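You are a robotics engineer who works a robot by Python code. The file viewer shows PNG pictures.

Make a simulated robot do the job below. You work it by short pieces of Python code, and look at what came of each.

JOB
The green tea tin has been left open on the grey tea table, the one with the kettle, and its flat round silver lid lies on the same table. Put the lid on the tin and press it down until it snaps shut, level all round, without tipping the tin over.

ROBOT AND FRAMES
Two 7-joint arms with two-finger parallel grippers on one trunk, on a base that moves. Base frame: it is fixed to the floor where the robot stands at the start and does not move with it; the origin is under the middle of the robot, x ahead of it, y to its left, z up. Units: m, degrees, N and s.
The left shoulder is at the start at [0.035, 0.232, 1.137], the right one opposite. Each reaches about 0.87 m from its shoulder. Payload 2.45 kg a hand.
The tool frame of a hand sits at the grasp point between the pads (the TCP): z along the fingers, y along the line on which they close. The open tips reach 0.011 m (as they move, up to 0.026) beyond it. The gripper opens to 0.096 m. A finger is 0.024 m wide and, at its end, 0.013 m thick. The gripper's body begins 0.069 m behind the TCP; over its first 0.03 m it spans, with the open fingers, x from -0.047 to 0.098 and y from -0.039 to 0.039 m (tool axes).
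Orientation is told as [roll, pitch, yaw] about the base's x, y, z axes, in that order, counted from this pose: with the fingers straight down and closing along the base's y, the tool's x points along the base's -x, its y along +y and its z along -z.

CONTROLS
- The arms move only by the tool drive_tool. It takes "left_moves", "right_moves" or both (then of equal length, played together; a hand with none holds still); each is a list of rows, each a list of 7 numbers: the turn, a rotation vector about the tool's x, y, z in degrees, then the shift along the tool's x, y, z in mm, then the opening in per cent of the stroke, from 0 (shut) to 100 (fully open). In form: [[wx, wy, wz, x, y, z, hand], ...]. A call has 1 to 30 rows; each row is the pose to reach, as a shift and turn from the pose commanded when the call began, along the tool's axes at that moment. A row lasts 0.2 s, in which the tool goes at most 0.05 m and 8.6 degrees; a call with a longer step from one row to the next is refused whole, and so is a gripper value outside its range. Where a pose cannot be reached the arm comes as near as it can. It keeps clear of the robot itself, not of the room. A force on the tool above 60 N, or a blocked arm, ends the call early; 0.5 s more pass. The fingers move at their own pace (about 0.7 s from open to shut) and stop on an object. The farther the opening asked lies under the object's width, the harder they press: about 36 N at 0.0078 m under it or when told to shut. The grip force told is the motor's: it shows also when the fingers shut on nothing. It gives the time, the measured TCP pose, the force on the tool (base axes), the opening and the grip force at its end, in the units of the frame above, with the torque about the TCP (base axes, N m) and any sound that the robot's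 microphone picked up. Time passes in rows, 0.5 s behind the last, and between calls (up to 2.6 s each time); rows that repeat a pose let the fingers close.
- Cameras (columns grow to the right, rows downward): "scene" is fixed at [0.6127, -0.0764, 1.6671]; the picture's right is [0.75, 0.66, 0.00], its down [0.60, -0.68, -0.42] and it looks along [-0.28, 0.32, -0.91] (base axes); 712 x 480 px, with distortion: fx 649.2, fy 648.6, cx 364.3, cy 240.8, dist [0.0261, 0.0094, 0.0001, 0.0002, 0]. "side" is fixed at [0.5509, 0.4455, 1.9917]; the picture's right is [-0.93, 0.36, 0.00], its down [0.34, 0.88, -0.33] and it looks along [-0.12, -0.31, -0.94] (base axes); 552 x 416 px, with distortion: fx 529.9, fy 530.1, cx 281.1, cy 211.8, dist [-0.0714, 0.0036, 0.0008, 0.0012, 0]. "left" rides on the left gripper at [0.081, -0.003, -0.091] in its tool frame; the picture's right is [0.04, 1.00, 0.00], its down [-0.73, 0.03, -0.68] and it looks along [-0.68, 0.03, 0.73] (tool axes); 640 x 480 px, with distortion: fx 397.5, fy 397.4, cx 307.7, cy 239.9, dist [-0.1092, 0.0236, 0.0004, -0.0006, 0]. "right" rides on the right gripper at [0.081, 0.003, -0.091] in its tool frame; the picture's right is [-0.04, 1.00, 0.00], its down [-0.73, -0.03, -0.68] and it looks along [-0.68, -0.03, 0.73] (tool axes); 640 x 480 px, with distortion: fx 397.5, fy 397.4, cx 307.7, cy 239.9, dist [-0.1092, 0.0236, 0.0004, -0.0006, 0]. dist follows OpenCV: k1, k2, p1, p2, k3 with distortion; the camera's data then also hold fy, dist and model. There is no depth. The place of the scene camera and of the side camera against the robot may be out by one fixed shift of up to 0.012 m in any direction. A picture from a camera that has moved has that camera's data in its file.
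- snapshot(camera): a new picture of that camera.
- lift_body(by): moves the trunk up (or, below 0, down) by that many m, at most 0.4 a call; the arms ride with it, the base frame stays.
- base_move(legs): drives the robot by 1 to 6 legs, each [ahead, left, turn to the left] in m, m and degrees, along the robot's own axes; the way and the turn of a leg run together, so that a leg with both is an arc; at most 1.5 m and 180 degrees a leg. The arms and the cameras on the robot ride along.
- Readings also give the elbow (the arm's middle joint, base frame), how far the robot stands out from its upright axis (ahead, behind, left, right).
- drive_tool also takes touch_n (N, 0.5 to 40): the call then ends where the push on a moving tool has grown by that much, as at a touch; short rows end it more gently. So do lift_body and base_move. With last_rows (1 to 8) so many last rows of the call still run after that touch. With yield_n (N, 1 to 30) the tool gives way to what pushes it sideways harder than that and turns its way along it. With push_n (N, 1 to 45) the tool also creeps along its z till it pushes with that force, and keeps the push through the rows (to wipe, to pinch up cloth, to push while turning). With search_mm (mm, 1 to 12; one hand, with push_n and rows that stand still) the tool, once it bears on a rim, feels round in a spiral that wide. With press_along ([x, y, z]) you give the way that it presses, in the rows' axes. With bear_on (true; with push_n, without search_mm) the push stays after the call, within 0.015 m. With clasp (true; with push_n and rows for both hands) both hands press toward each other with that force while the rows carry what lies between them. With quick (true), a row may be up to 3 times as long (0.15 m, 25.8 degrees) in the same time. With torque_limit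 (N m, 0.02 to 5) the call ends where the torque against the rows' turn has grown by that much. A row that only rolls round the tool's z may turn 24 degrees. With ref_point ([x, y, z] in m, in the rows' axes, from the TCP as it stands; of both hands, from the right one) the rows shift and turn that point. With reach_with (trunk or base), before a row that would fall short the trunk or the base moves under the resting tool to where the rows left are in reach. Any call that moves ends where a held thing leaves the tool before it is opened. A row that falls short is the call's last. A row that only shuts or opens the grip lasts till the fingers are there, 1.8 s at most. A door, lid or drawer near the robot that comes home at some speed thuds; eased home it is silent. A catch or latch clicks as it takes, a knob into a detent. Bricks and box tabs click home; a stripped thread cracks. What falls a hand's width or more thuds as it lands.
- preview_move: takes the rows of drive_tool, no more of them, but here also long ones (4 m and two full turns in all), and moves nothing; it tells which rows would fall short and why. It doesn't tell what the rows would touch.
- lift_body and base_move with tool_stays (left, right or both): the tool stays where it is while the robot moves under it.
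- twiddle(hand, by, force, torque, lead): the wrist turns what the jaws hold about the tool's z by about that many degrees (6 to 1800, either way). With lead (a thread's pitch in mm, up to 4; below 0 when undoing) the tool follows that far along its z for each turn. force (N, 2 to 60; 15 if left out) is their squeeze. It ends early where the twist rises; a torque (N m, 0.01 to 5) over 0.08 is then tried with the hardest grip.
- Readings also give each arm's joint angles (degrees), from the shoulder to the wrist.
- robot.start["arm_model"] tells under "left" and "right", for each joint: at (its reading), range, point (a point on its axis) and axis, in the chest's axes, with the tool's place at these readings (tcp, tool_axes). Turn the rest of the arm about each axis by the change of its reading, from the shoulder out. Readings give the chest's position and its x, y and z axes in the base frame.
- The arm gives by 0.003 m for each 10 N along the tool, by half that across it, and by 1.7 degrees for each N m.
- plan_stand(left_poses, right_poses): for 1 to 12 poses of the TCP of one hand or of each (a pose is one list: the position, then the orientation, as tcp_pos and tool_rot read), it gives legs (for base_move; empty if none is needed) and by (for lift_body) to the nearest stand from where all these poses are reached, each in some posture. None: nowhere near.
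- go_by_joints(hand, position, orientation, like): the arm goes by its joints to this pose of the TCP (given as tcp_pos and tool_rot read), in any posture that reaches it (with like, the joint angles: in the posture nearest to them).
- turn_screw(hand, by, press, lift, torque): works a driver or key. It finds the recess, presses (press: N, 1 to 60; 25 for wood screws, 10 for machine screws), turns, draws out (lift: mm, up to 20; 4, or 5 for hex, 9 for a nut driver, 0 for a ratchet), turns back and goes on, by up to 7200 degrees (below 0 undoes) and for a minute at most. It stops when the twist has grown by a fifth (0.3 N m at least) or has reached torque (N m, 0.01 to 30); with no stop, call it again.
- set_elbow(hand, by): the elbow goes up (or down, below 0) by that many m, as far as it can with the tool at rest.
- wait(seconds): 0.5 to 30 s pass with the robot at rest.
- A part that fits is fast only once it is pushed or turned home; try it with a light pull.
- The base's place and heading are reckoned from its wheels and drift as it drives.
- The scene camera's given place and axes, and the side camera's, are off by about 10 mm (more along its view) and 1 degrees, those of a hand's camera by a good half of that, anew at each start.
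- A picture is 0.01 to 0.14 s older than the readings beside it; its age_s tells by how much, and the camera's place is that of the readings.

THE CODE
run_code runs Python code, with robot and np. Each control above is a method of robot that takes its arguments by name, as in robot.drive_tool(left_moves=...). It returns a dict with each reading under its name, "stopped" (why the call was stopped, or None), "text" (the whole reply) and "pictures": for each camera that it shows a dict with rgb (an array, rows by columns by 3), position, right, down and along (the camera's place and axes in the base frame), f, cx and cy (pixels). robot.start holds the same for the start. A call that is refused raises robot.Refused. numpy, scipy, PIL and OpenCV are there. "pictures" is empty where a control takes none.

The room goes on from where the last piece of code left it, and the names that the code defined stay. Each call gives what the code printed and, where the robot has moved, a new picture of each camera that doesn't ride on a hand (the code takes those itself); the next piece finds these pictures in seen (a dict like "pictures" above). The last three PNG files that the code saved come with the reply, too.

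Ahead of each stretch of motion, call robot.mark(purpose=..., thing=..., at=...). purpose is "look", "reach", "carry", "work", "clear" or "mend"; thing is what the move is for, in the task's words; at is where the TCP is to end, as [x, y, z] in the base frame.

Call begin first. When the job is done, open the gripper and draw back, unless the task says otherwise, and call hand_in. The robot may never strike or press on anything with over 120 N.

Request:
begin()

```text
The code runs in /workdir/runs/start0.
t: 0.0
left_tcp_pos: [0.3725, 0.2587, 1.1016]
left_tool_rot: [0.0, 0.1, 0.1]
left_ft_force: [0.9, 0.0, 0.0]
left_wrist_torque: [0.01, -0.01, 0.0]
left_width: 0.0958
left_grip_force: 0.0
left_joint angles: [98.4, 57.9, -62.0, 121.5, -70.3, 115.2, -111.3]
left_elbow: [0.2386, 0.5072, 1.1679]
right_tcp_pos: [0.4456, -0.0833, 1.1266]
right_tool_rot: [-0.2, 0.0, 0.0]
right_ft_force: [0.3, 0.1, -0.2]
right_wrist_torque: [0.01, 0.0, 0.03]
right_width: 0.096
right_grip_force: 0.1
right_joint angles: [109.1, 27.6, -75.3, 99.1, -72.8, 108.7, -104.0]
right_elbow: [0.3414, -0.368, 1.225]
trunk travel left (down, up): [-0.305, 0.262]
robot x, y, heading: [-0.004, -0.0011, -0.0]
stands out: [0.492, 0.275, 0.586, 0.435]
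chest position: [0.0199, 0.0009, 1.137]
chest axes: [[0.9971, -0.0001, -0.0756], [0.0, 1.0, -0.0012], [0.0756, 0.0012, 0.9971]]
at 0 s; pictures: scene, side
```

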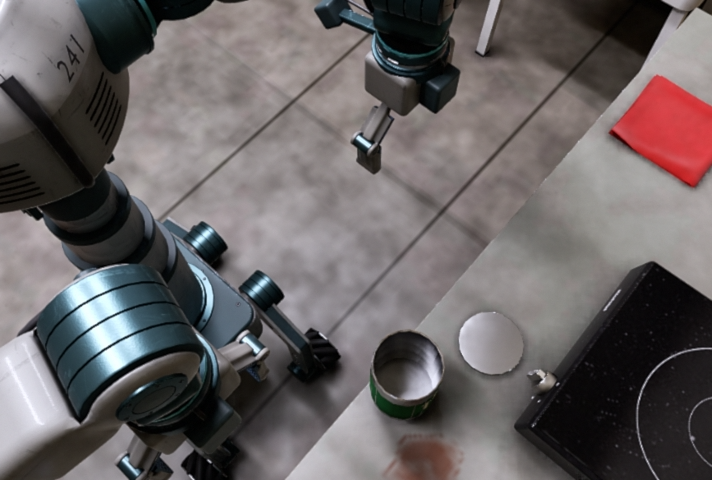

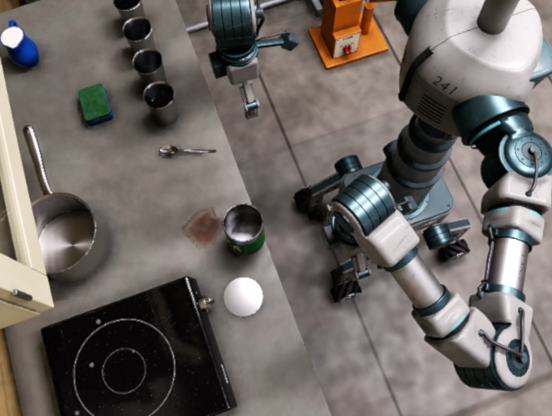

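```python
from PIL import Image
import cv2
print(robot.start.keys())
for k,v in robot.start['pictures'].items():
    print(k,{a:b for a,b in v.items() if a!='rgb'})
print(robot.start['arm_model'])
P=robot.start['pictures']
def crop(p,box,s,name):
    im=Image.fromarray(p['rgb']).crop(box); im=im.resize((im.width*s,im.height*s),Image.BICUBIC); im.save(name)
crop(P['scene'],(350,290,570,440),5,'a.png')
crop(P['side'],(190,190,300,330),7,'b.png')
r=robot.snapshot(camera='right'); l=robot.snapshot(camera='left')
print(r.keys())
print(r['text'])
Image.fromarray(np.hstack([l['pictures']['left']['rgb'],r['pictures']['right']['rgb']])).save('c.png')
```

```text
dict_keys(['stopped', 'text', 't', 'left_tcp_pos', 'left_tool_rot', 'left_ft_force', 'left_wrist_torque', 'left_width', 'left_grip_force', 'left_joint angles', 'left_elbow', 'right_tcp_pos', 'right_tool_rot', 'right_ft_force', 'right_wrist_torque', 'right_width', 'right_grip_force', 'right_joint angles', 'right_elbow', 'trunk travel left (down, up)', 'robot x, y, heading', 'stands out', 'chest position', 'chest axes', 'pictures', 'arm_model'])
scene {'position': array([ 0.6127, -0.0764,  1.6671]), 'right': array([0.7519, 0.6593, 0.    ]), 'down': array([ 0.5981, -0.682 , -0.4209]), 'along': array([-0.2775,  0.3164, -0.9071]), 'f': 649.2, 'cx': 364.3, 'cy': 240.8, 'fy': 648.6, 'dist': array([0.0261, 0.0094, 0.0001, 0.0002, 0.    ]), 'model': 'radial', 'age_s': 0.052}
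right {'position': array([ 0.3637, -0.0813,  1.2182]), 'right': array([ 0.039 ,  0.9993, -0.0015]), 'down': array([ 0.7344, -0.0276,  0.6781]), 'along': array([ 0.6776, -0.0276, -0.735 ]), 'f': 397.5, 'cx': 307.7, 'cy': 239.9, 'fy': 397.4, 'dist': array([-0.1092,  0.0236,  0.0004, -0.0006,  0.    ]), 'model': 'radial', 'age_s': 0.024}
left {'position': array([0.2907, 0.2538, 1.1929]), 'right': array([-0.0408,  0.9992, -0.0024]), 'down': array([0.7344, 0.0316, 0.678 ]), 'along': array([ 0.6775,  0.0258, -0.735 ]), 'f': 397.5, 'cx': 307.7, 'cy': 239.9, 'fy': 397.4, 'dist': array([-0.1092,  0.0236,  0.0004, -0.0006,  0.    ]), 'model': 'radial', 'age_s': 0.034}
side {'position': array([0.5509, 0.4455, 1.9917]), 'right': array([-0.9346,  0.3558,  0.    ]), 'down': array([ 0.3354,  0.881 , -0.3338]), 'along': array([-0.1187, -0.3119, -0.9427]), 'f': 529.9, 'cx': 281.1, 'cy': 211.8, 'fy': 530.1, 'dist': array([-0.0714,  0.0036,  0.0008,  0.0012,  0.    ]), 'model': 'radial', 'age_s': 0.063}
{'left': {'at': [98.41, 57.88, -61.99, 121.52, -70.26, 115.17, -111.32], 'range': [[-66.0, 170.0], [-23.0, 147.0], [-147.0, 147.0], [2.0, 144.0], [-164.0, 164.0], [-115.0, 115.0], [-172.0, 172.0]], 'point': [[0.0153, 0.16, 0.0012], [0.0153, 0.231, 0.0013], [0.0694, 0.3182, 0.0096], [0.216, 0.5074, 0.0466], [0.2702, 0.4363, 0.1033], [0.3338, 0.2547, 0.2], [0.3381, 0.2547, 0.1452]], 'axis': [[0.0001, -1.0, -0.0012], [-0.1503, -0.0012, 0.9886], [-0.5256, -0.8469, -0.0809], [0.5259, -0.2486, -0.8134], [-0.2954, 0.8434, -0.4488], [0.9284, 0.3643, 0.0737], [-0.0785, -0.0014, 0.9969]], 'slides': [False, False, False, False, False, False, False], 'tcp': [0.35, 0.2549, -0.006], 'tool_axes': [[-0.9969, -0.0007, -0.0785], [-0.0008, 1.0, 0.0013], [0.0785, 0.0014, -0.9969]]}, 'right': {'at': [109.12, 27.64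, -75.3, 99.05, -72.78, 108.67, -103.99], 'range': [[-66.0, 170.0], [-23.0, 147.0], [-147.0, 147.0], [2.0, 144.0], [-164.0, 164.0], [-115.0, 115.0], [-172.0, 172.0]], 'point': [[0.0153, -0.1628, 0.0008], [0.0153, -0.2338, 0.0007], [0.1014, -0.2816, 0.0309], [0.3125, -0.367, 0.1131], [0.3599, -0.2838, 0.1581], [0.4037, -0.0858, 0.2309], [0.408, -0.0858, 0.1761]], 'axis': [[0.0001, -1.0, -0.0012], [0.3313, 0.0012, -0.9435], [0.8358, -0.4643, 0.293], [-0.4316, -0.2259, 0.8733], [0.2036, 0.9188, 0.3383], [-0.9672, 0.2423, -0.0762], [0.0788, 0.0011, -0.9969]], 'slides': [False, False, False, False, False, False, False], 'tcp': [0.42, -0.0856, 0.025], 'tool_axes': [[-0.9969, 0.0006, -0.0788], [0.0005, 1.0, 0.0011], [0.0788, 0.0011, -0.9969]]}}
dict_keys(['stopped', 'text', 'taken', 'pictures'])
taken
at 0 s; pictures: a.png, b.png, c.png
```

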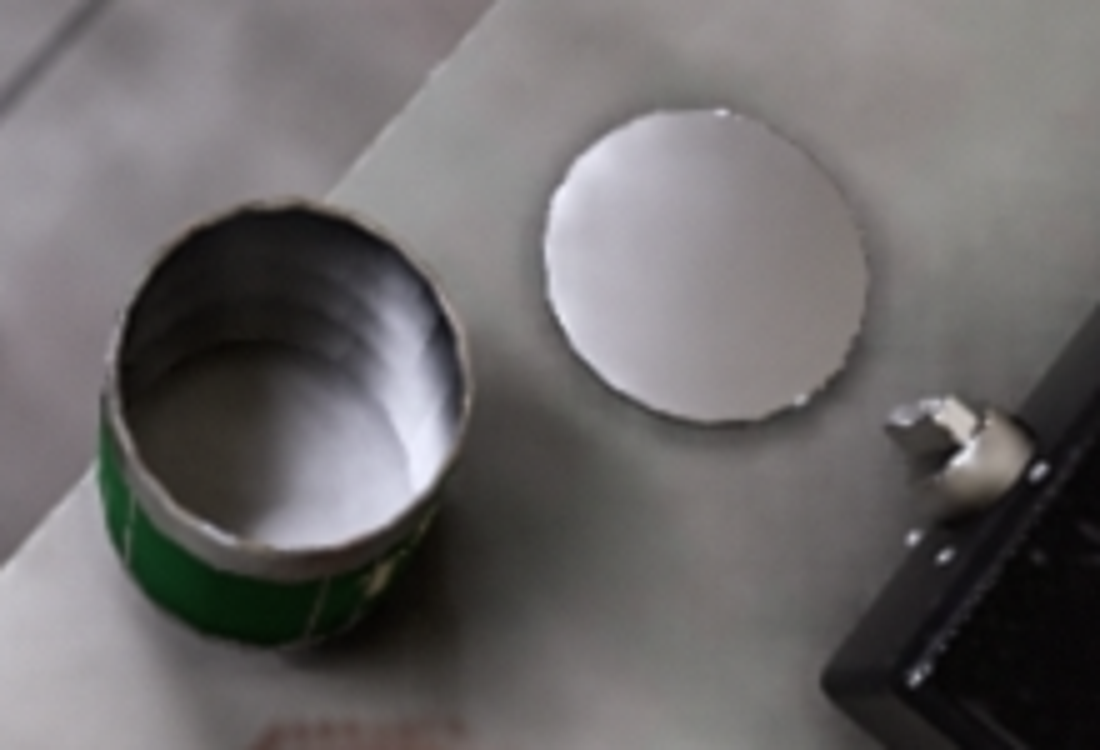

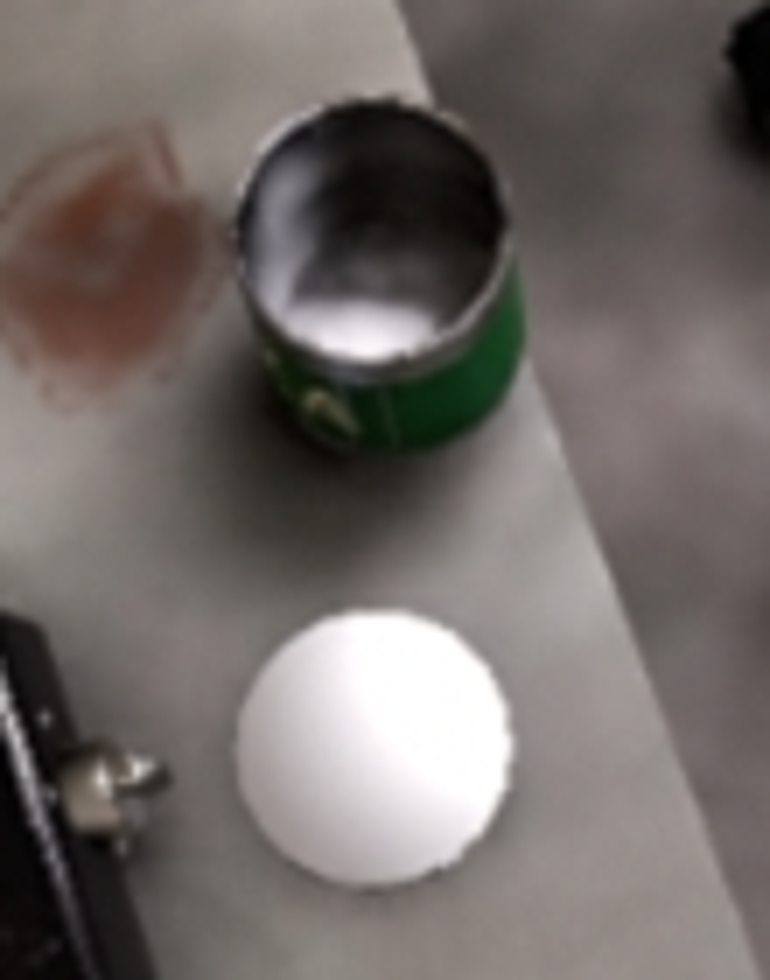

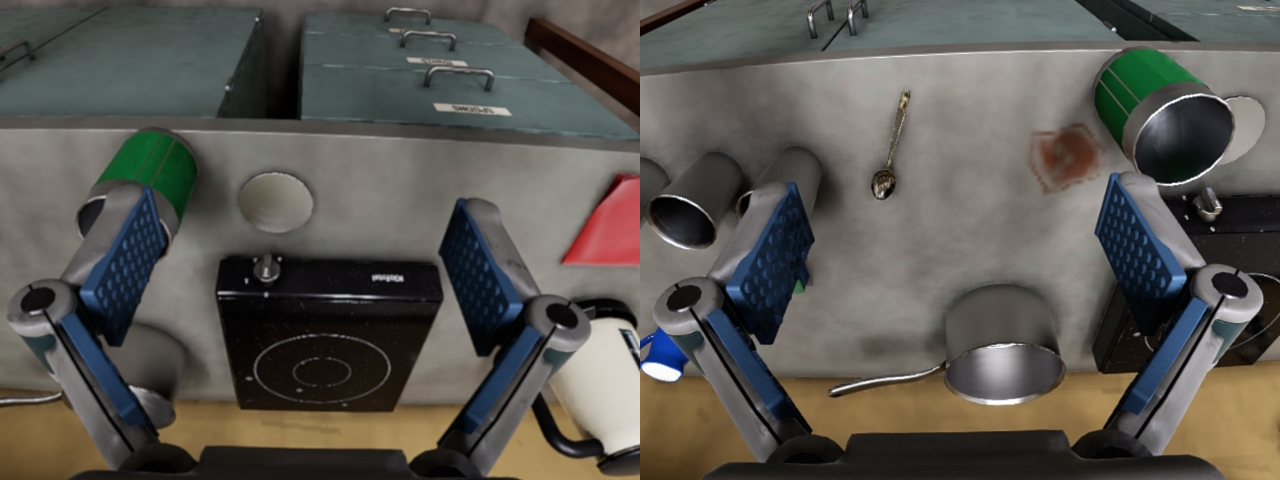

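```python
L0=l['pictures']['left']; R0=r['pictures']['right']
crop(L0,(60,110,330,290),4,'a.png')
crop(R0,(440,30,640,230),5,'b.png')
def K(p): return np.array([[p['f'],0,p['cx']],[0,p.get('fy',p['f']),p['cy']],[0,0,1.]])
def Rm(p):
    M=np.array([p['right'],p['down'],p['along']]); U,S,V=np.linalg.svd(M); return U@V
def ray(p,uv):
    n=cv2.undistortPointsIter(np.array(uv,float).reshape(-1,1,2),K(p),np.array(p['dist']),None,None,(3,50,1e-9)).reshape(-1,2)
    d=np.c_[n,np.ones(len(n))]@Rm(p); return d/np.linalg.norm(d,axis=1)[:,None]
def proj(p,X):
    Xc=(np.array(X,float).reshape(-1,3)-p['position'])@Rm(p).T
    return cv2.projectPoints(Xc,np.zeros(3),np.zeros(3),K(p),np.array(p['dist']))[0].reshape(-1,2)
def onz(p,uv,z):
    d=ray(p,uv); t=(z-p['position'][2])/d[:,2]; return p['position']+d*t[:,None]
def tri(obs):
    A=np.zeros((3,3));b=np.zeros(3)
    for p,uv in obs:
        d=ray(p,uv)[0];M=np.eye(3)-np.outer(d,d);A+=M;b+=M@p['position']
    X=np.linalg.solve(A,b)
    return X,[np.round(proj(p,X)[0]-uv,1) for p,uv in obs]
S0=P['scene'];D0=P['side']
np.set_printoptions(precision=4,suppress=True)
print('lid',tri([(S0,(491,343)),(D0,(243,296.5)),(L0,(275.5,202))]))
print('lid',tri([(S0,(491,343)),(D0,(243,296.5))]))
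print('tin',tri([(S0,(408,365)),(D0,(243,222.5)),(R0,(544,139))]))
print('tin',tri([(S0,(408,365)),(D0,(243,222.5))]))
```

```text
lid (array([0.5682, 0.2196, 0.8259]), [array([-5.7, -8.4]), array([-5.6,  4. ]), array([-6.5, -2.1])])
lid (array([0.5671, 0.2158, 0.8221]), [array([-8.6, -6. ]), array([-5.6,  2.6])])
tin (array([0.5152, 0.0944, 0.9453]), [array([ -9. , -10.4]), array([-6. ,  2.8]), array([-4.9,  0.9])])
tin (array([0.5153, 0.0924, 0.9372]), [array([-10.3,  -7.2]), array([-6. ,  3.1])])
at 0 s; pictures: a.png, b.png
```

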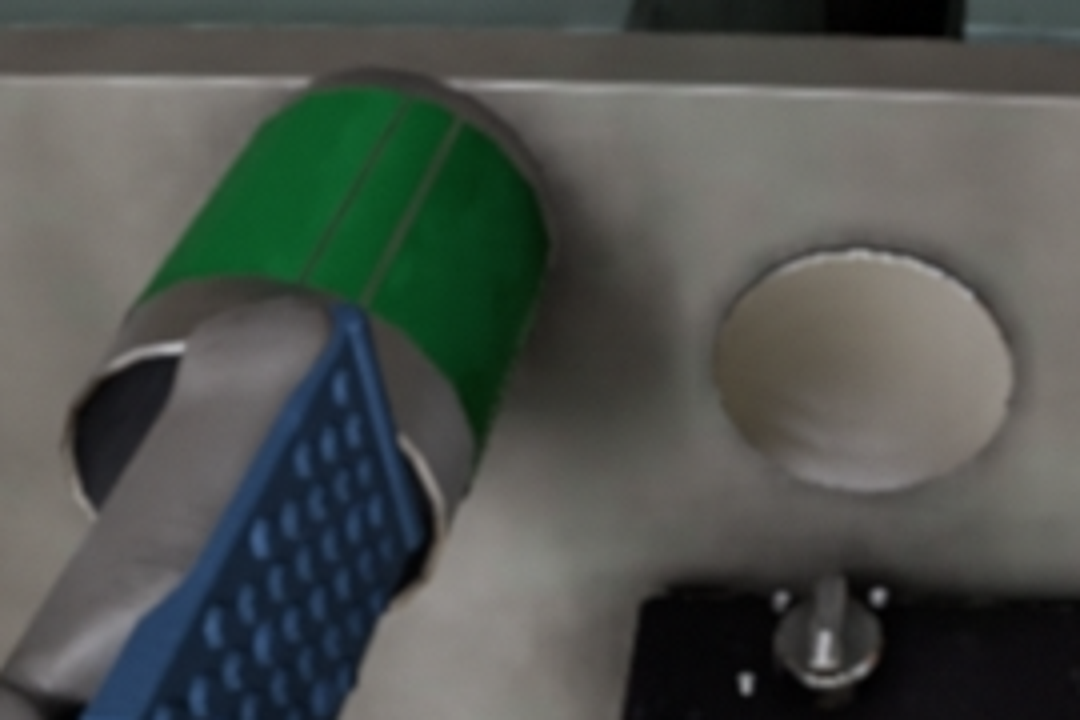

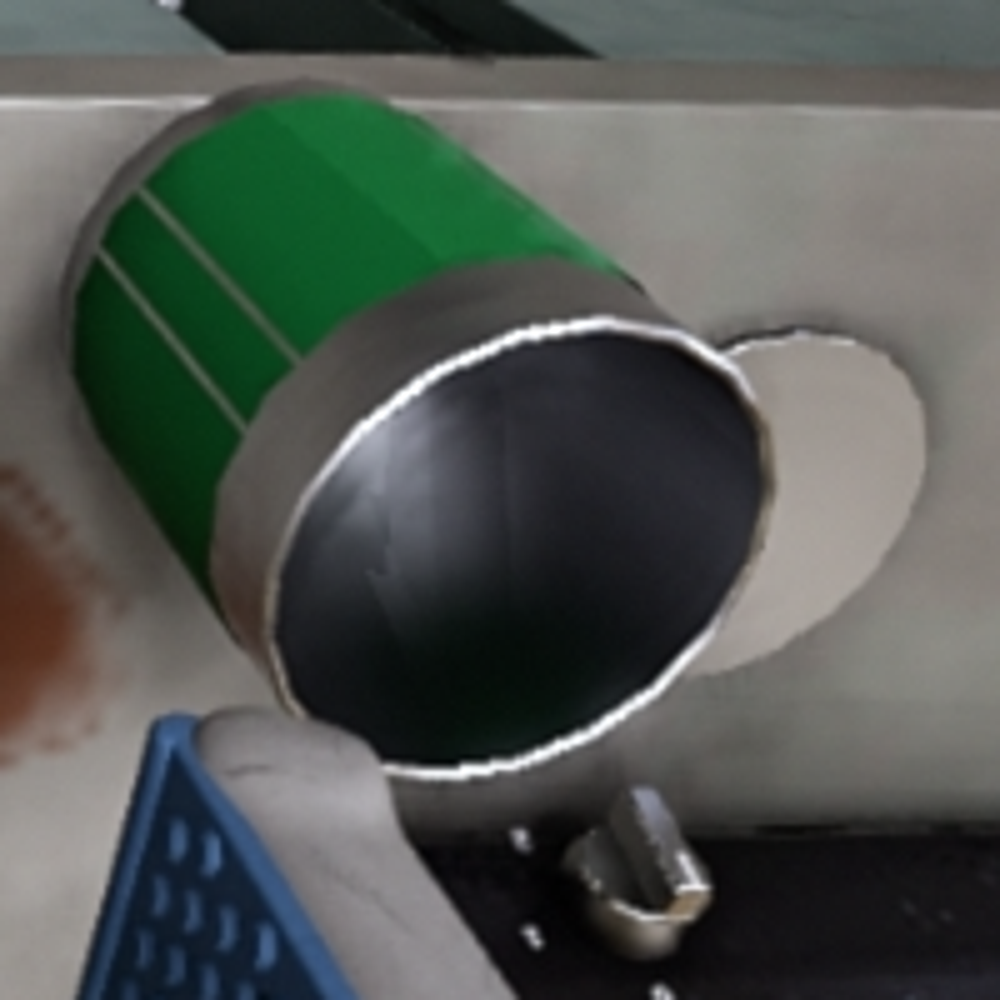

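```python
def circ(X):
    A=np.c_[2*X[:,:2],np.ones(len(X))]; s=np.linalg.lstsq(A,(X[:,:2]**2).sum(1),rcond=None)[0]
    return s[:2],np.sqrt(s[2]+s[0]**2+s[1]**2)
def un(pts,box,s): return (np.array(pts,float)+.5)/s-.5+np.array(box[:2])
lidS=un([(545,250),(580,155),(680,110),(780,140),(850,215),(867,290),(835,375),(720,423),(610,385),(560,320)],(350,290),5)
lidD=un([(237,750),(275,650),(375,608),(470,648),(513,745),(470,848),(375,886),(275,845)],(190,190),7)
lidL=un([(715,360),(760,285),(860,250),(970,295),(1013,375),(975,455),(870,492),(760,450)],(60,110),4)
for z in (0.81,0.825,0.84):
  for p,u in ((S0,lidS),(D0,lidD),(L0,lidL)): print(z,circ(onz(p,u,z)))
Image.fromarray(L0['rgb']).resize((1280,960),Image.BICUBIC).save('a.png')
Image.fromarray(R0['rgb']).resize((1280,960),Image.BICUBIC).save('b.png')
Image.fromarray(D0['rgb']).resize((552*3,416*3),Image.BICUBIC).save('c.png')
```

```text
0.81 (array([0.5792, 0.2211]), np.float64(0.04340889244447914))
0.81 (array([0.5533, 0.2116]), np.float64(0.04462991458939592))
0.81 (array([0.5867, 0.2262]), np.float64(0.0451357418696499))
0.825 (array([0.5798, 0.2159]), np.float64(0.042649198842018905))
0.825 (array([0.5533, 0.2145]), np.float64(0.044063401329817786))
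0.825 (array([0.5751, 0.2272]), np.float64(0.04336756185386076))
0.84 (array([0.5804, 0.2107]), np.float64(0.041889505239557485))
0.84 (array([0.5532, 0.2175]), np.float64(0.043496888070244516))
0.84 (array([0.5635, 0.2283]), np.float64(0.04159938183807544))
at 0 s; pictures: a.png, b.png, c.png
```

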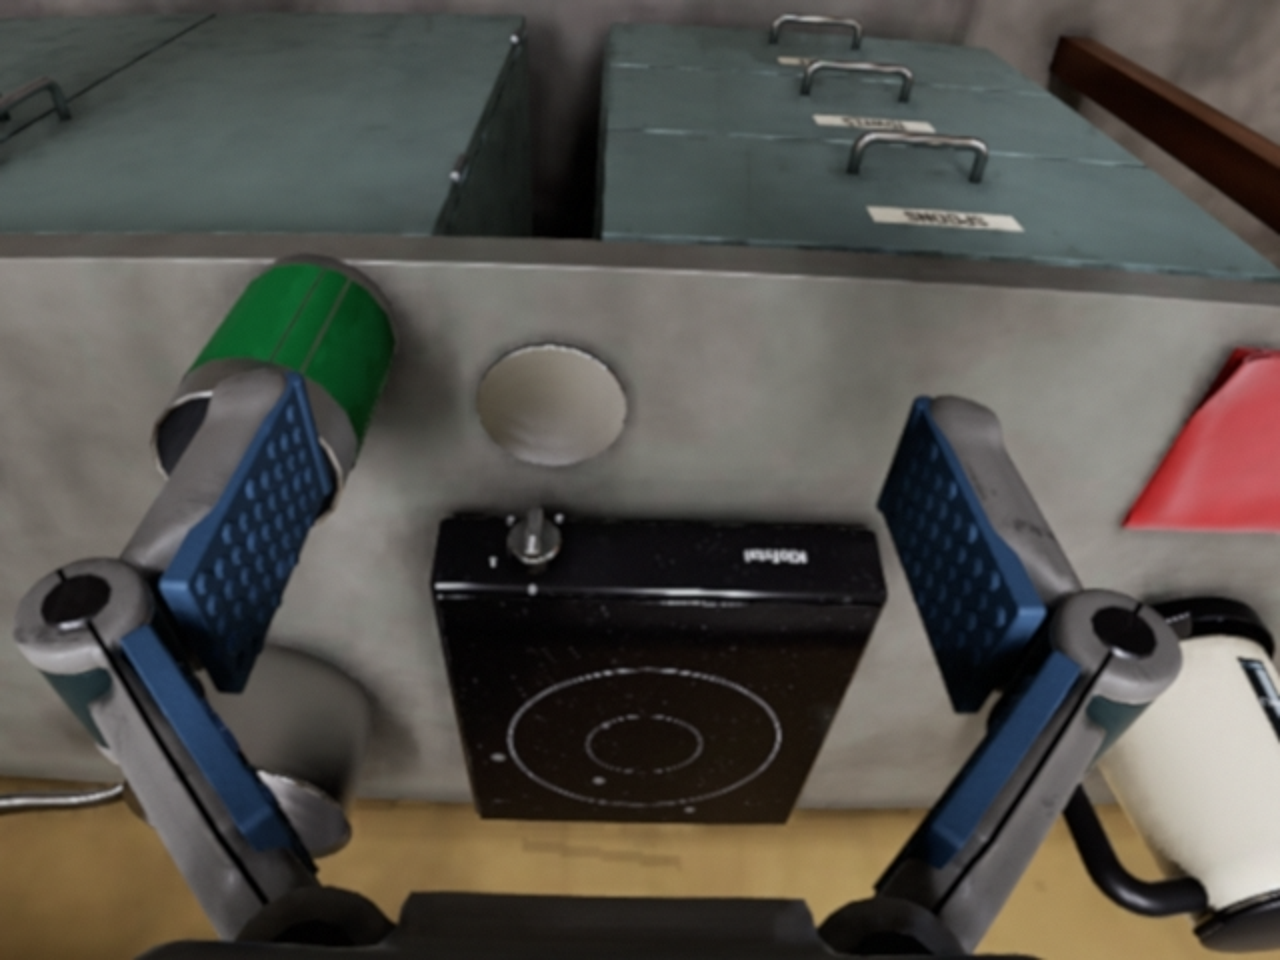

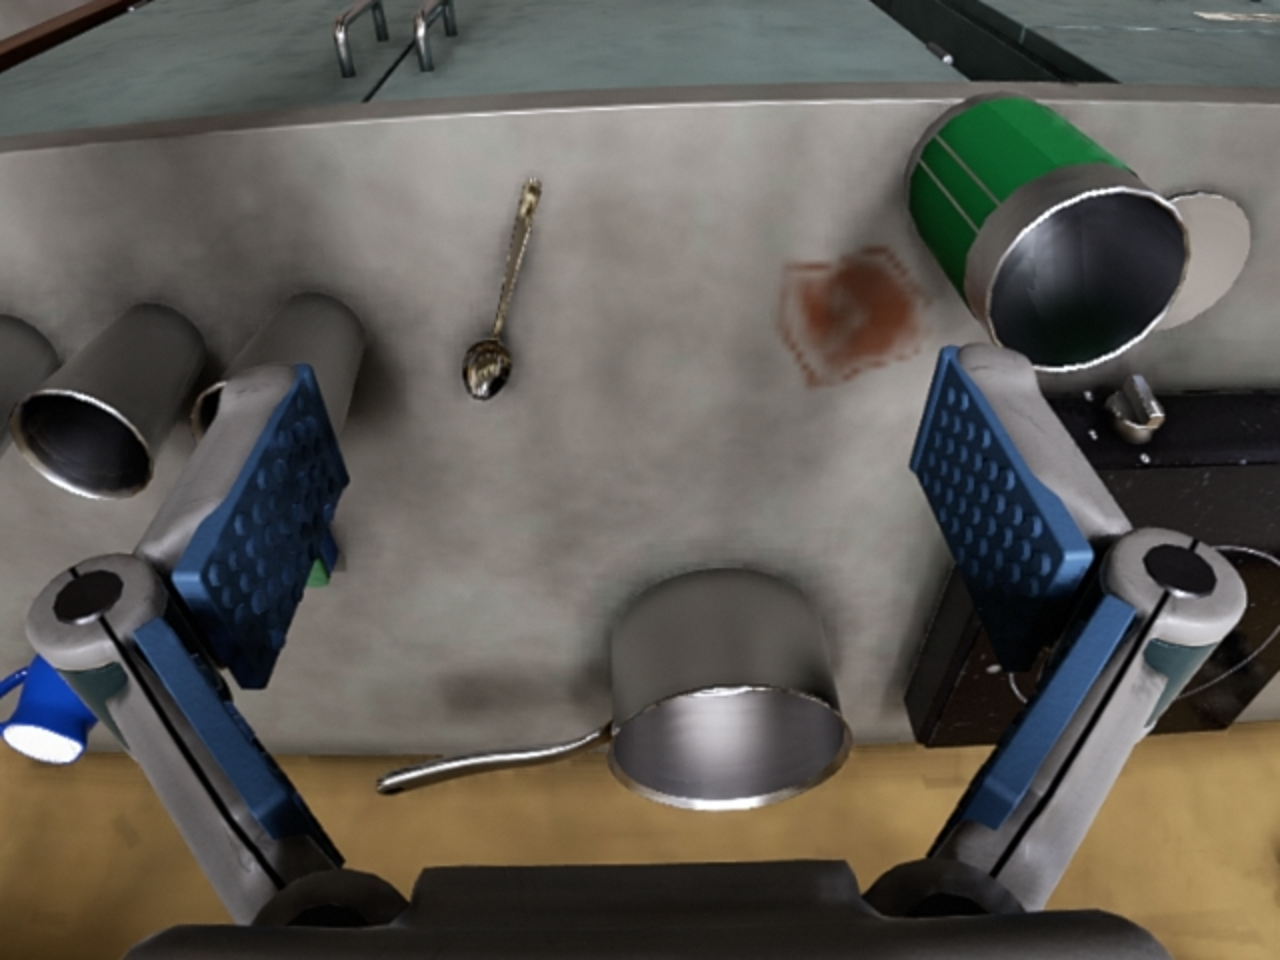

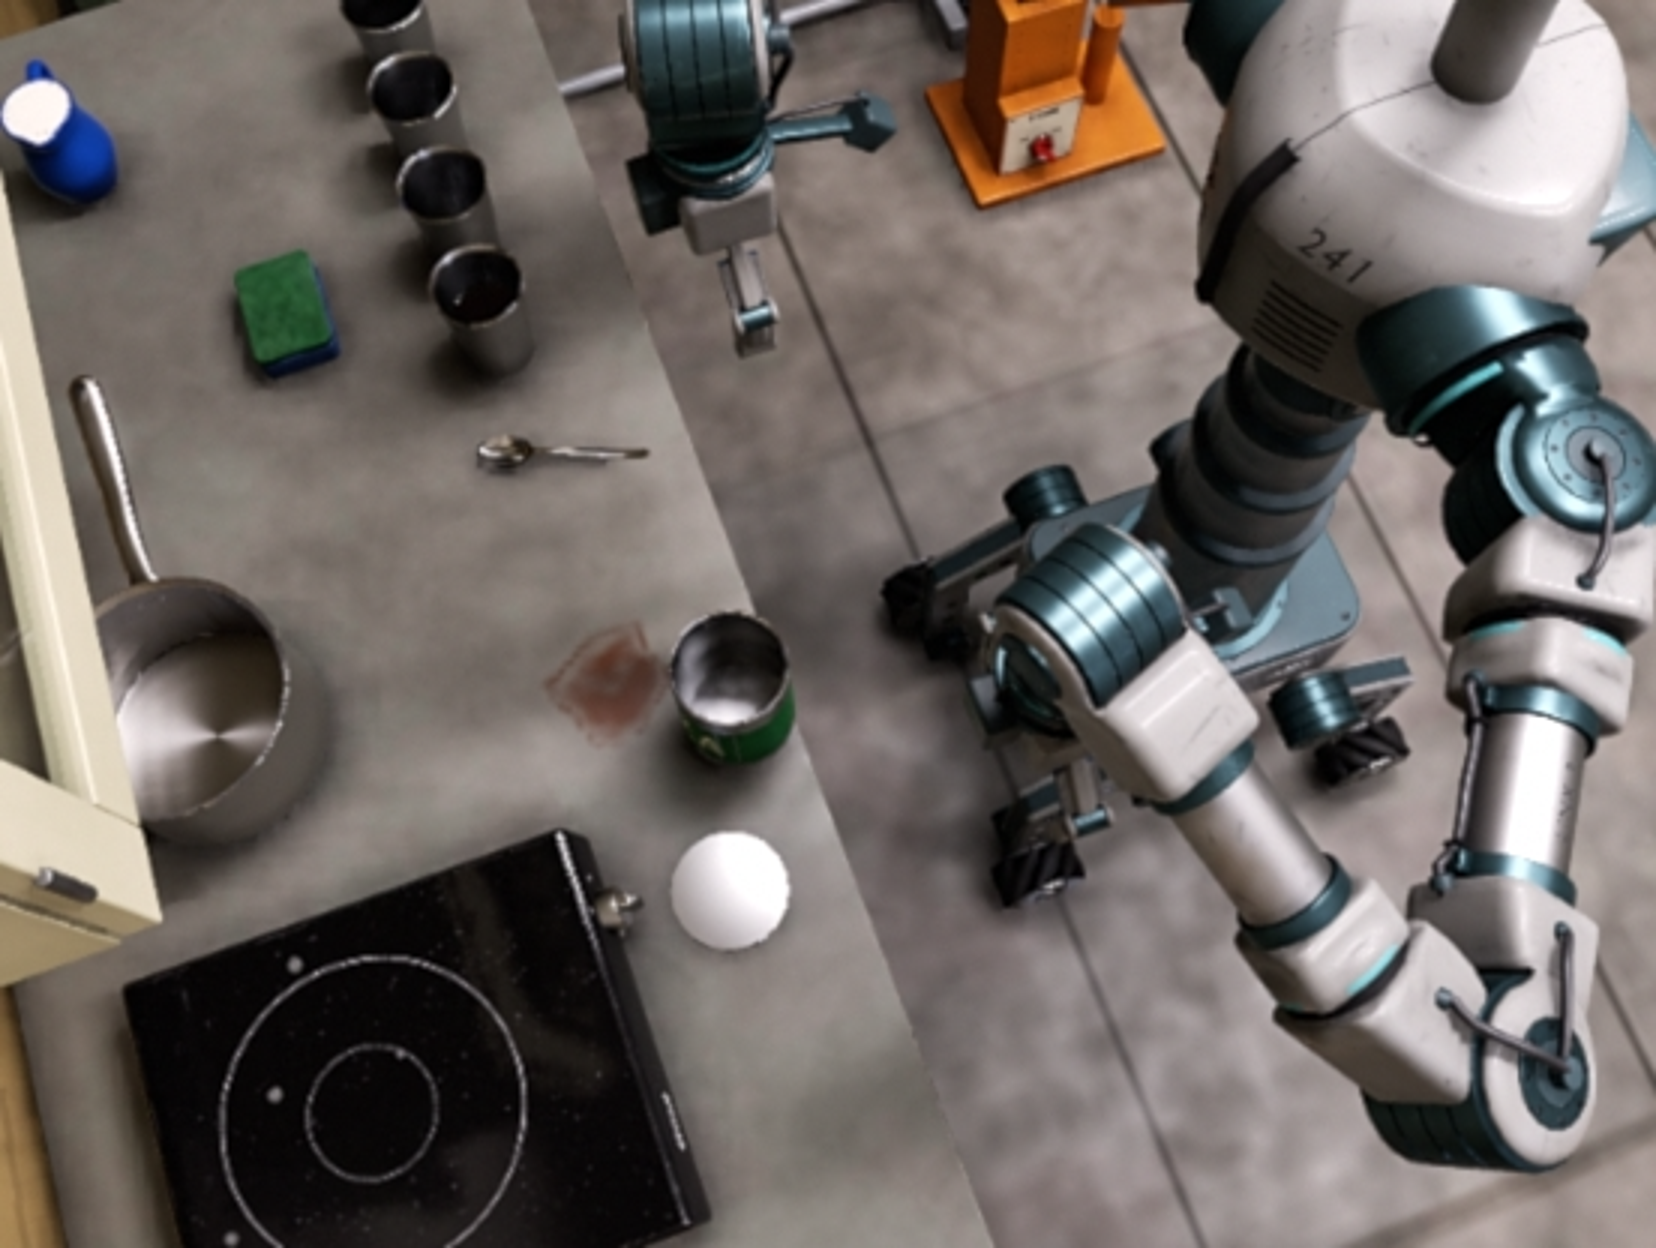

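```python
def avg(cam,n=6):
    ps=[robot.snapshot(camera=cam)['pictures'][cam] for i in range(n)]
    p=dict(ps[-1]); p['rgb']=np.clip(np.mean([q['rgb'].astype(float) for q in ps],0)+.5,0,255).astype(np.uint8); return p
L0=avg('left');R0=avg('right');S0=avg('scene');D0=avg('side')
print({k:v for k,v in L0.items() if k!='rgb'})
def cropg(p,box,s,name,g=1.0,pts=None):
    a=(255*(p['rgb']/255.)**g).astype(np.uint8)
    im=Image.fromarray(a).crop(box); im=np.array(im.resize((im.width*s,im.height*s),Image.BICUBIC))
    if pts is not None:
        cols=[(255,0,0),(0,255,255),(255,255,0),(255,0,255),(0,255,0)]
        for i,pp in enumerate(pts):
            for u in pp:
                v=(np.array(u)-box[:2]+.5)*s-.5
                cv2.circle(im,(int(round(v[0])),int(round(v[1]))),1,cols[i%5],-1)
    Image.fromarray(im).save(name)
cropg(L0,(0,170,200,370),6,'a.png',0.7)
cropg(L0,(410,180,610,380),6,'b.png',0.7)
cropg(L0,(225,160,325,300),8,'c.png',0.9)
```

```text
{'position': array([0.2907, 0.2538, 1.1929]), 'right': array([-0.0408,  0.9992, -0.0024]), 'down': array([0.7344, 0.0316, 0.678 ]), 'along': array([ 0.6775,  0.0258, -0.735 ]), 'f': 397.5, 'cx': 307.7, 'cy': 239.9, 'fy': 397.4, 'dist': array([-0.1092,  0.0236,  0.0004, -0.0006,  0.    ]), 'model': 'radial', 'age_s': 0.034}
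at 0 s; pictures: a.png, b.png, c.png
```

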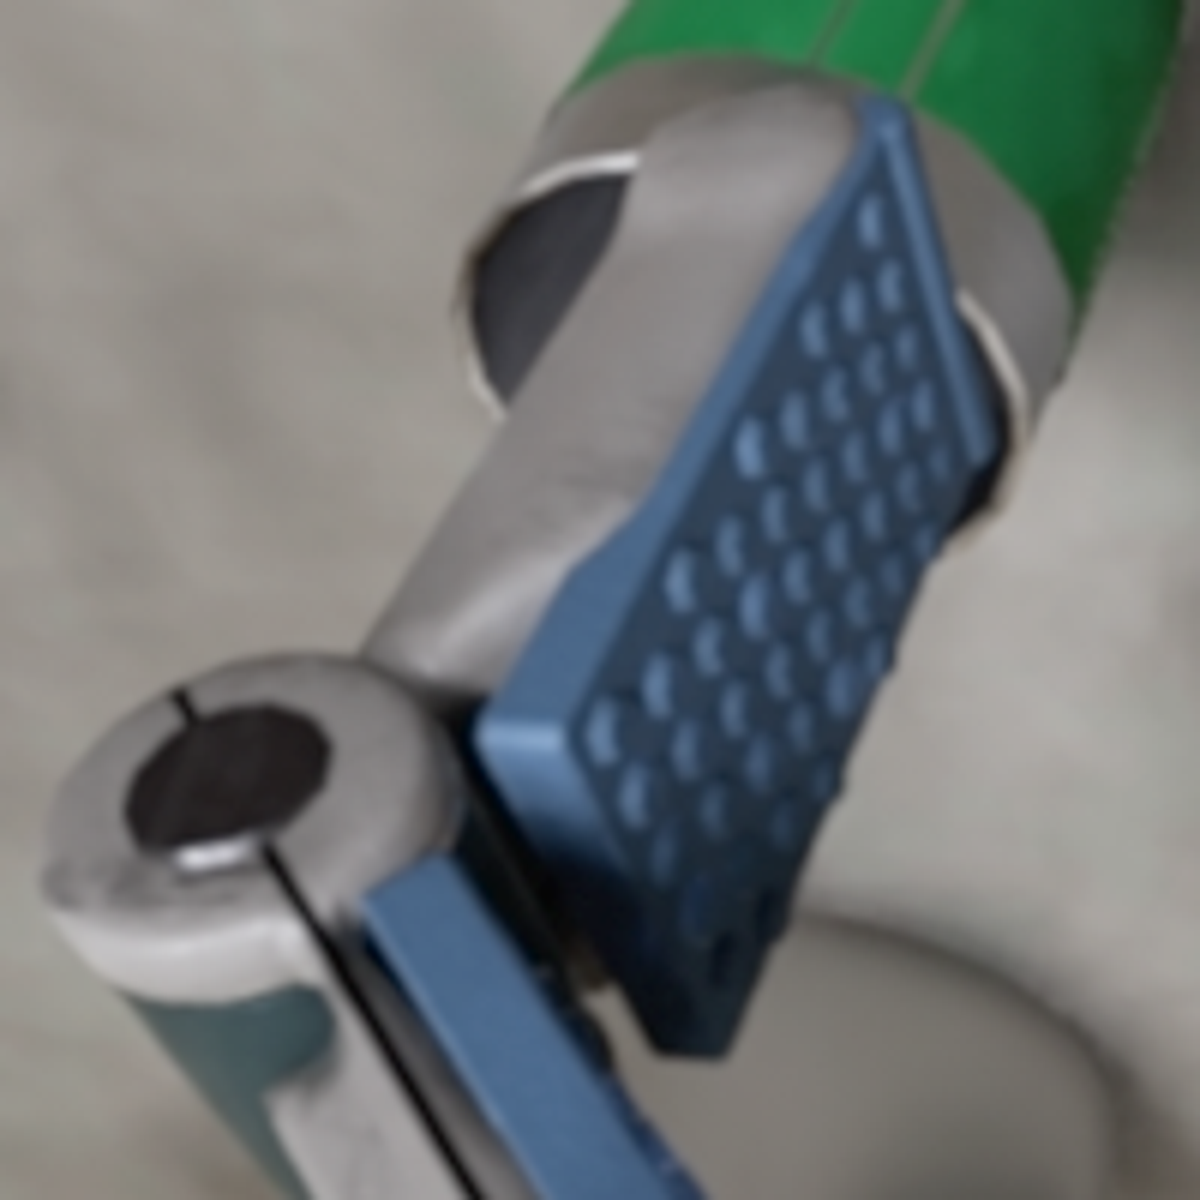

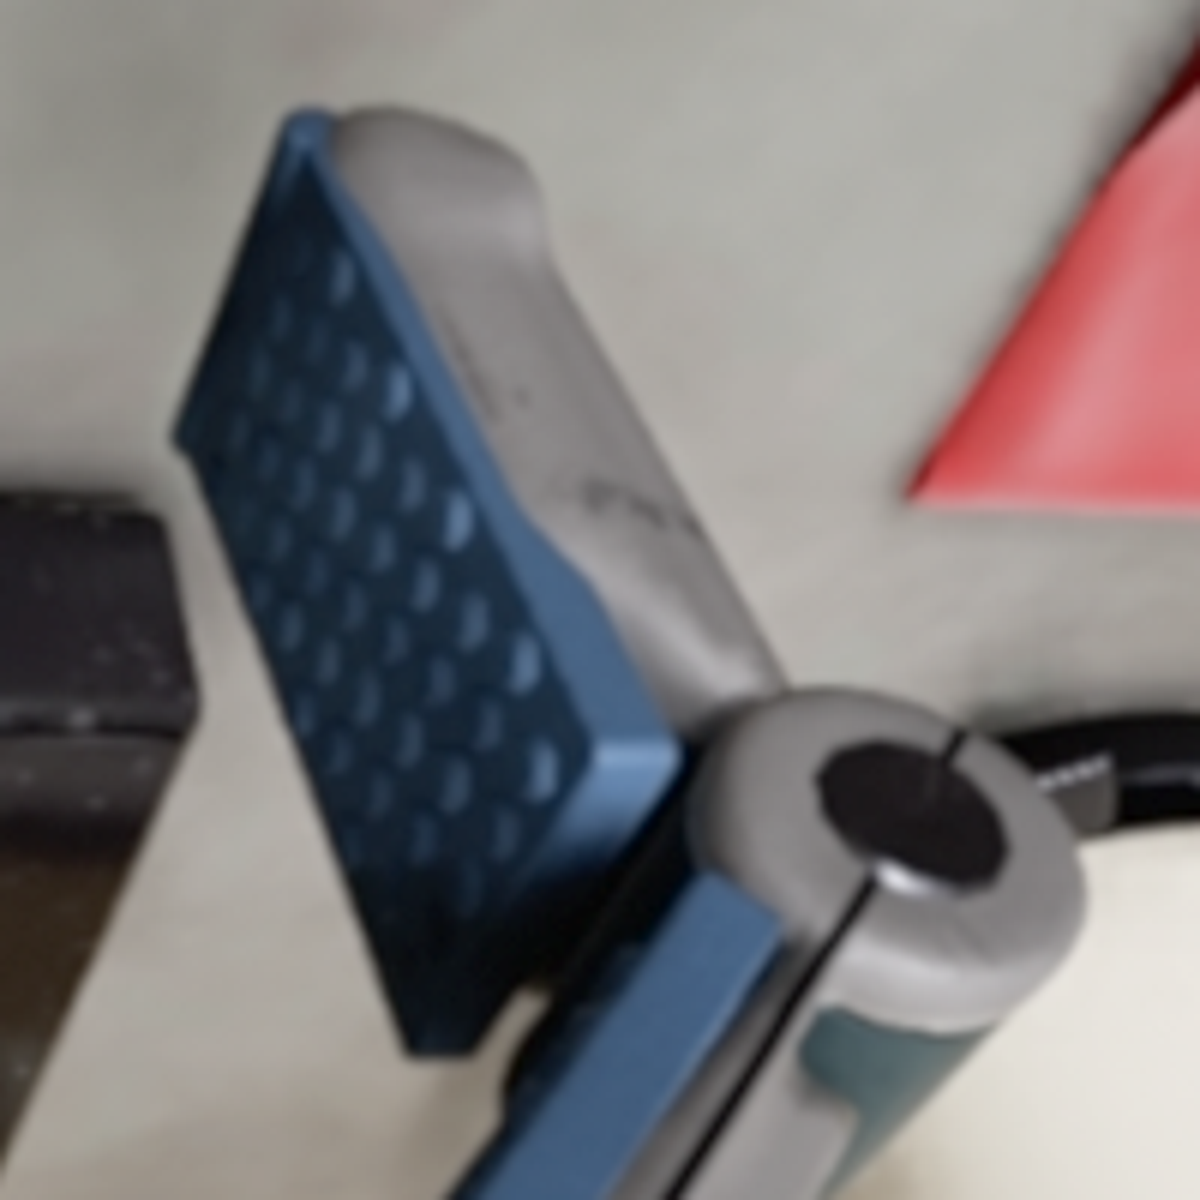

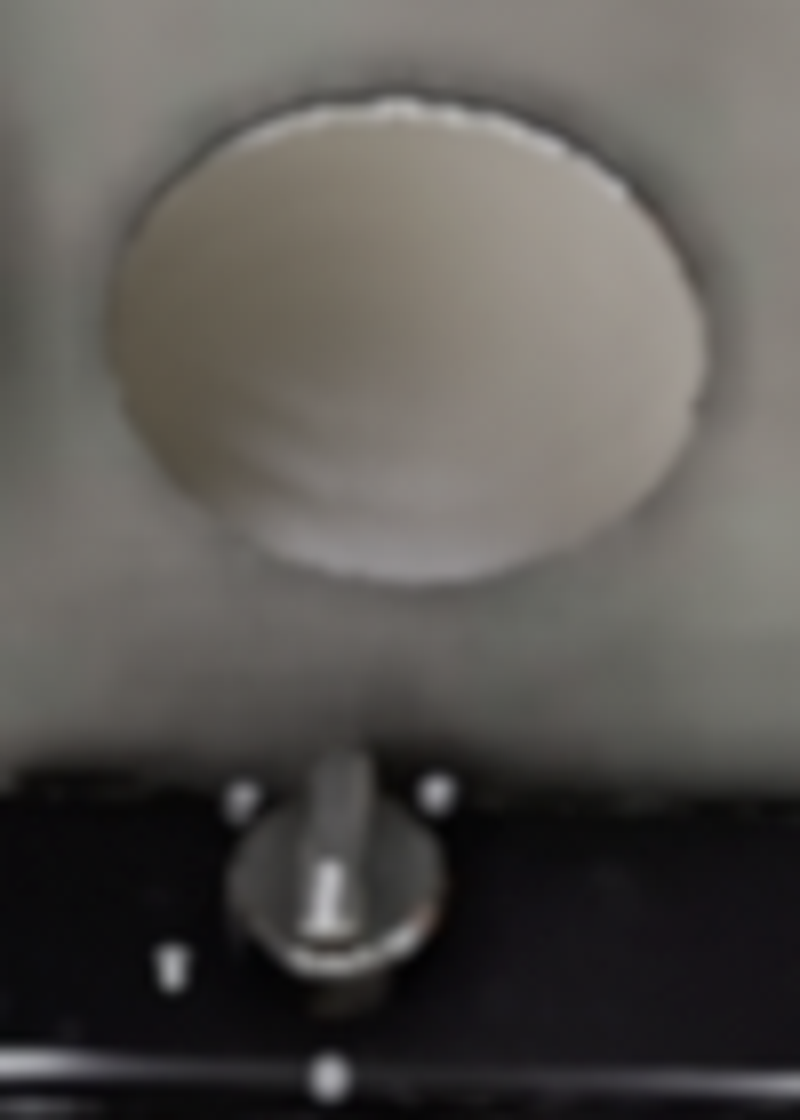

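```python
from scipy.spatial.transform import Rotation as Ro
from scipy.optimize import least_squares
B=np.diag([-1.,1,-1])
def Rt(rpy): return Ro.from_euler('xyz',rpy,degrees=True).as_matrix()@B
st=robot.start
def intool(p,pos,rot):
    R=Rt(rot); q=dict(p); q['position']=R.T@(p['position']-np.array(pos))
    for k in('right','down','along'): q[k]=R.T@p[k]
    return q
LT=intool(L0,st['left_tcp_pos'],st['left_tool_rot'])
print({k:LT[k] for k in('position','right','down','along')})
def adj(p,d):
    # d: shift (camera axes), rotvec (camera axes)
    M=Rm(p); q=dict(p); q['position']=p['position']+M.T@d[:3]
    M2=Ro.from_rotvec(d[3:6]).as_matrix().T@M
    q['right'],q['down'],q['along']=M2; return q
fa=un([(905,102),(998,445),(567,735),(478,735),(728,1058),(658,1052),(228,782),(445,855),(362,905)],(0,170),6)
fb=un([(288,115),(172,437),(592,752),(680,752),(408,1056),(472,1054),(910,818),(705,872),(783,922)],(410,180),6)
def fmodel(g):
    w,yt,yi,yo,zb,zt=g[:6]
    X=[(w,yt,zt),(-w,yt,zt),(w,yi,zb),(w,yo,zb),(-w,yi,zb),(-w,yo,zb),g[6:9],g[9:12],g[12:15]]
    return np.array(X)
g0=np.array([.012,.048,.048,.054,-.028,.011, .012,.068,-.03, .01,.055,-.037,.01,.058,-.04])
gs=np.array([.001,.0004,.001,.01,.02,.0007]+[.004,.02,.02]*3)
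def fres(d,g):
    q=adj(LT,d);X=fmodel(g)
    return np.r_[(proj(q,X*[1,-1,1])-fa).ravel()/.7,(proj(q,X)-fb).ravel()/.7,(g-g0)/gs]
ds=np.r_[[.004]*3,[np.radians(.5)]*3]
s=least_squares(lambda v:np.r_[fres(v[:6],v[6:]),v[:6]/ds],np.r_[np.zeros(6),g0],x_scale=1e-3)
print(s.x[:3],np.degrees(s.x[3:6]),s.x[6:],s.fun[:36])
print(np.sqrt(np.diag(np.linalg.inv(s.jac.T@s.jac)))[:6])
dL=s.x[:6];print(adj(LT,dL)['position'])
print(proj(LT,fmodel(g0)[:2]),fb[:2],proj(LT,fmodel(g0)[:2]*[1,-1,1]),fa[:2])
for z in (0.81,0.825,0.84): print(z,circ(onz(adj(L0,dL),lidL,z)))
```

```text
{'position': array([ 0.082 , -0.0048, -0.0912]), 'right': array([0.0391, 0.9993, 0.0025]), 'down': array([-0.7333,  0.0303, -0.6793]), 'along': array([-0.6788,  0.0246,  0.7338])}
[ 0.0028 -0.0035  0.0011] [-0.1405  0.0845 -0.207 ] [ 0.0116  0.0478  0.0493  0.0528 -0.0306  0.0109  0.0108  0.0623 -0.0332
  0.0101  0.0527 -0.0355  0.0106  0.0546 -0.0382] [ 0.3945  1.9449 -0.7982 -1.6558 -0.6534 -0.0546  0.0393 -1.0177  1.0384
  0.3662 -0.0245  0.8305  0.1527  0.4002 -0.0236 -0.1387 -0.0901 -0.4947
 -0.157   0.6891  0.0573 -1.0057  1.2553 -0.542  -0.2815 -0.2892 -1.388
  0.1485  0.3407  0.6086  0.1907 -0.4122 -0.0323  0.1424 -0.1237  0.5078]
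[0.0005 0.0008 0.0011 0.0053 0.0039 0.0011]
[ 0.0839 -0.002  -0.088 ]
[[465.8327 188.0255]
 [445.7027 243.0187]] [[457.5833 198.75  ]
 [438.25   252.4167]] [[160.6607 177.512 ]
 [174.6784 234.7734]] [[150.4167 186.5833]
 [165.9167 243.75  ]]
0.81 (array([0.584 , 0.2296]), np.float64(0.04490134890968824))
0.825 (array([0.5723, 0.2307]), np.float64(0.043127817856648036))
0.84 (array([0.5607, 0.2318]), np.float64(0.04135428680361374))
at 0 s; pictures: none, as the robot has not moved
```

```python
cropg(R0,(0,170,200,370),6,'a.png',0.7)
cropg(R0,(435,160,635,360),6,'b.png',0.7)
cropg(R0,(500,170,620,250),8,'c.png',0.8)
def rows_to(cur_pos,cur_rot,path):
    # path: list of (pos, R, hand)
    R0_=Rt(cur_rot) if np.ndim(cur_rot)==1 else cur_rot
    out=[]
    for p,R,h in path:
        out.append([*np.degrees(Ro.from_matrix(R0_.T@R).as_rotvec()),*(1000*R0_.T@(np.array(p)-np.array(cur_pos))),h])
    return [[float(x) for x in r_] for r_ in out]
I=Rt([0,0,0])
pv=robot.preview_move(left_moves=rows_to(st['left_tcp_pos'],st['left_tool_rot'],[((.565,.231,.895),I,100),((.572,.231,.835),I,100),((.56,.22,.99),I,100),((.515,.10,.99),I,100),((.515,.10,.95),I,100)]))
print(pv['text'])
```

```text
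every row is in reach
at 0 s; pictures: scene, side, a.png, b.png, c.png
```

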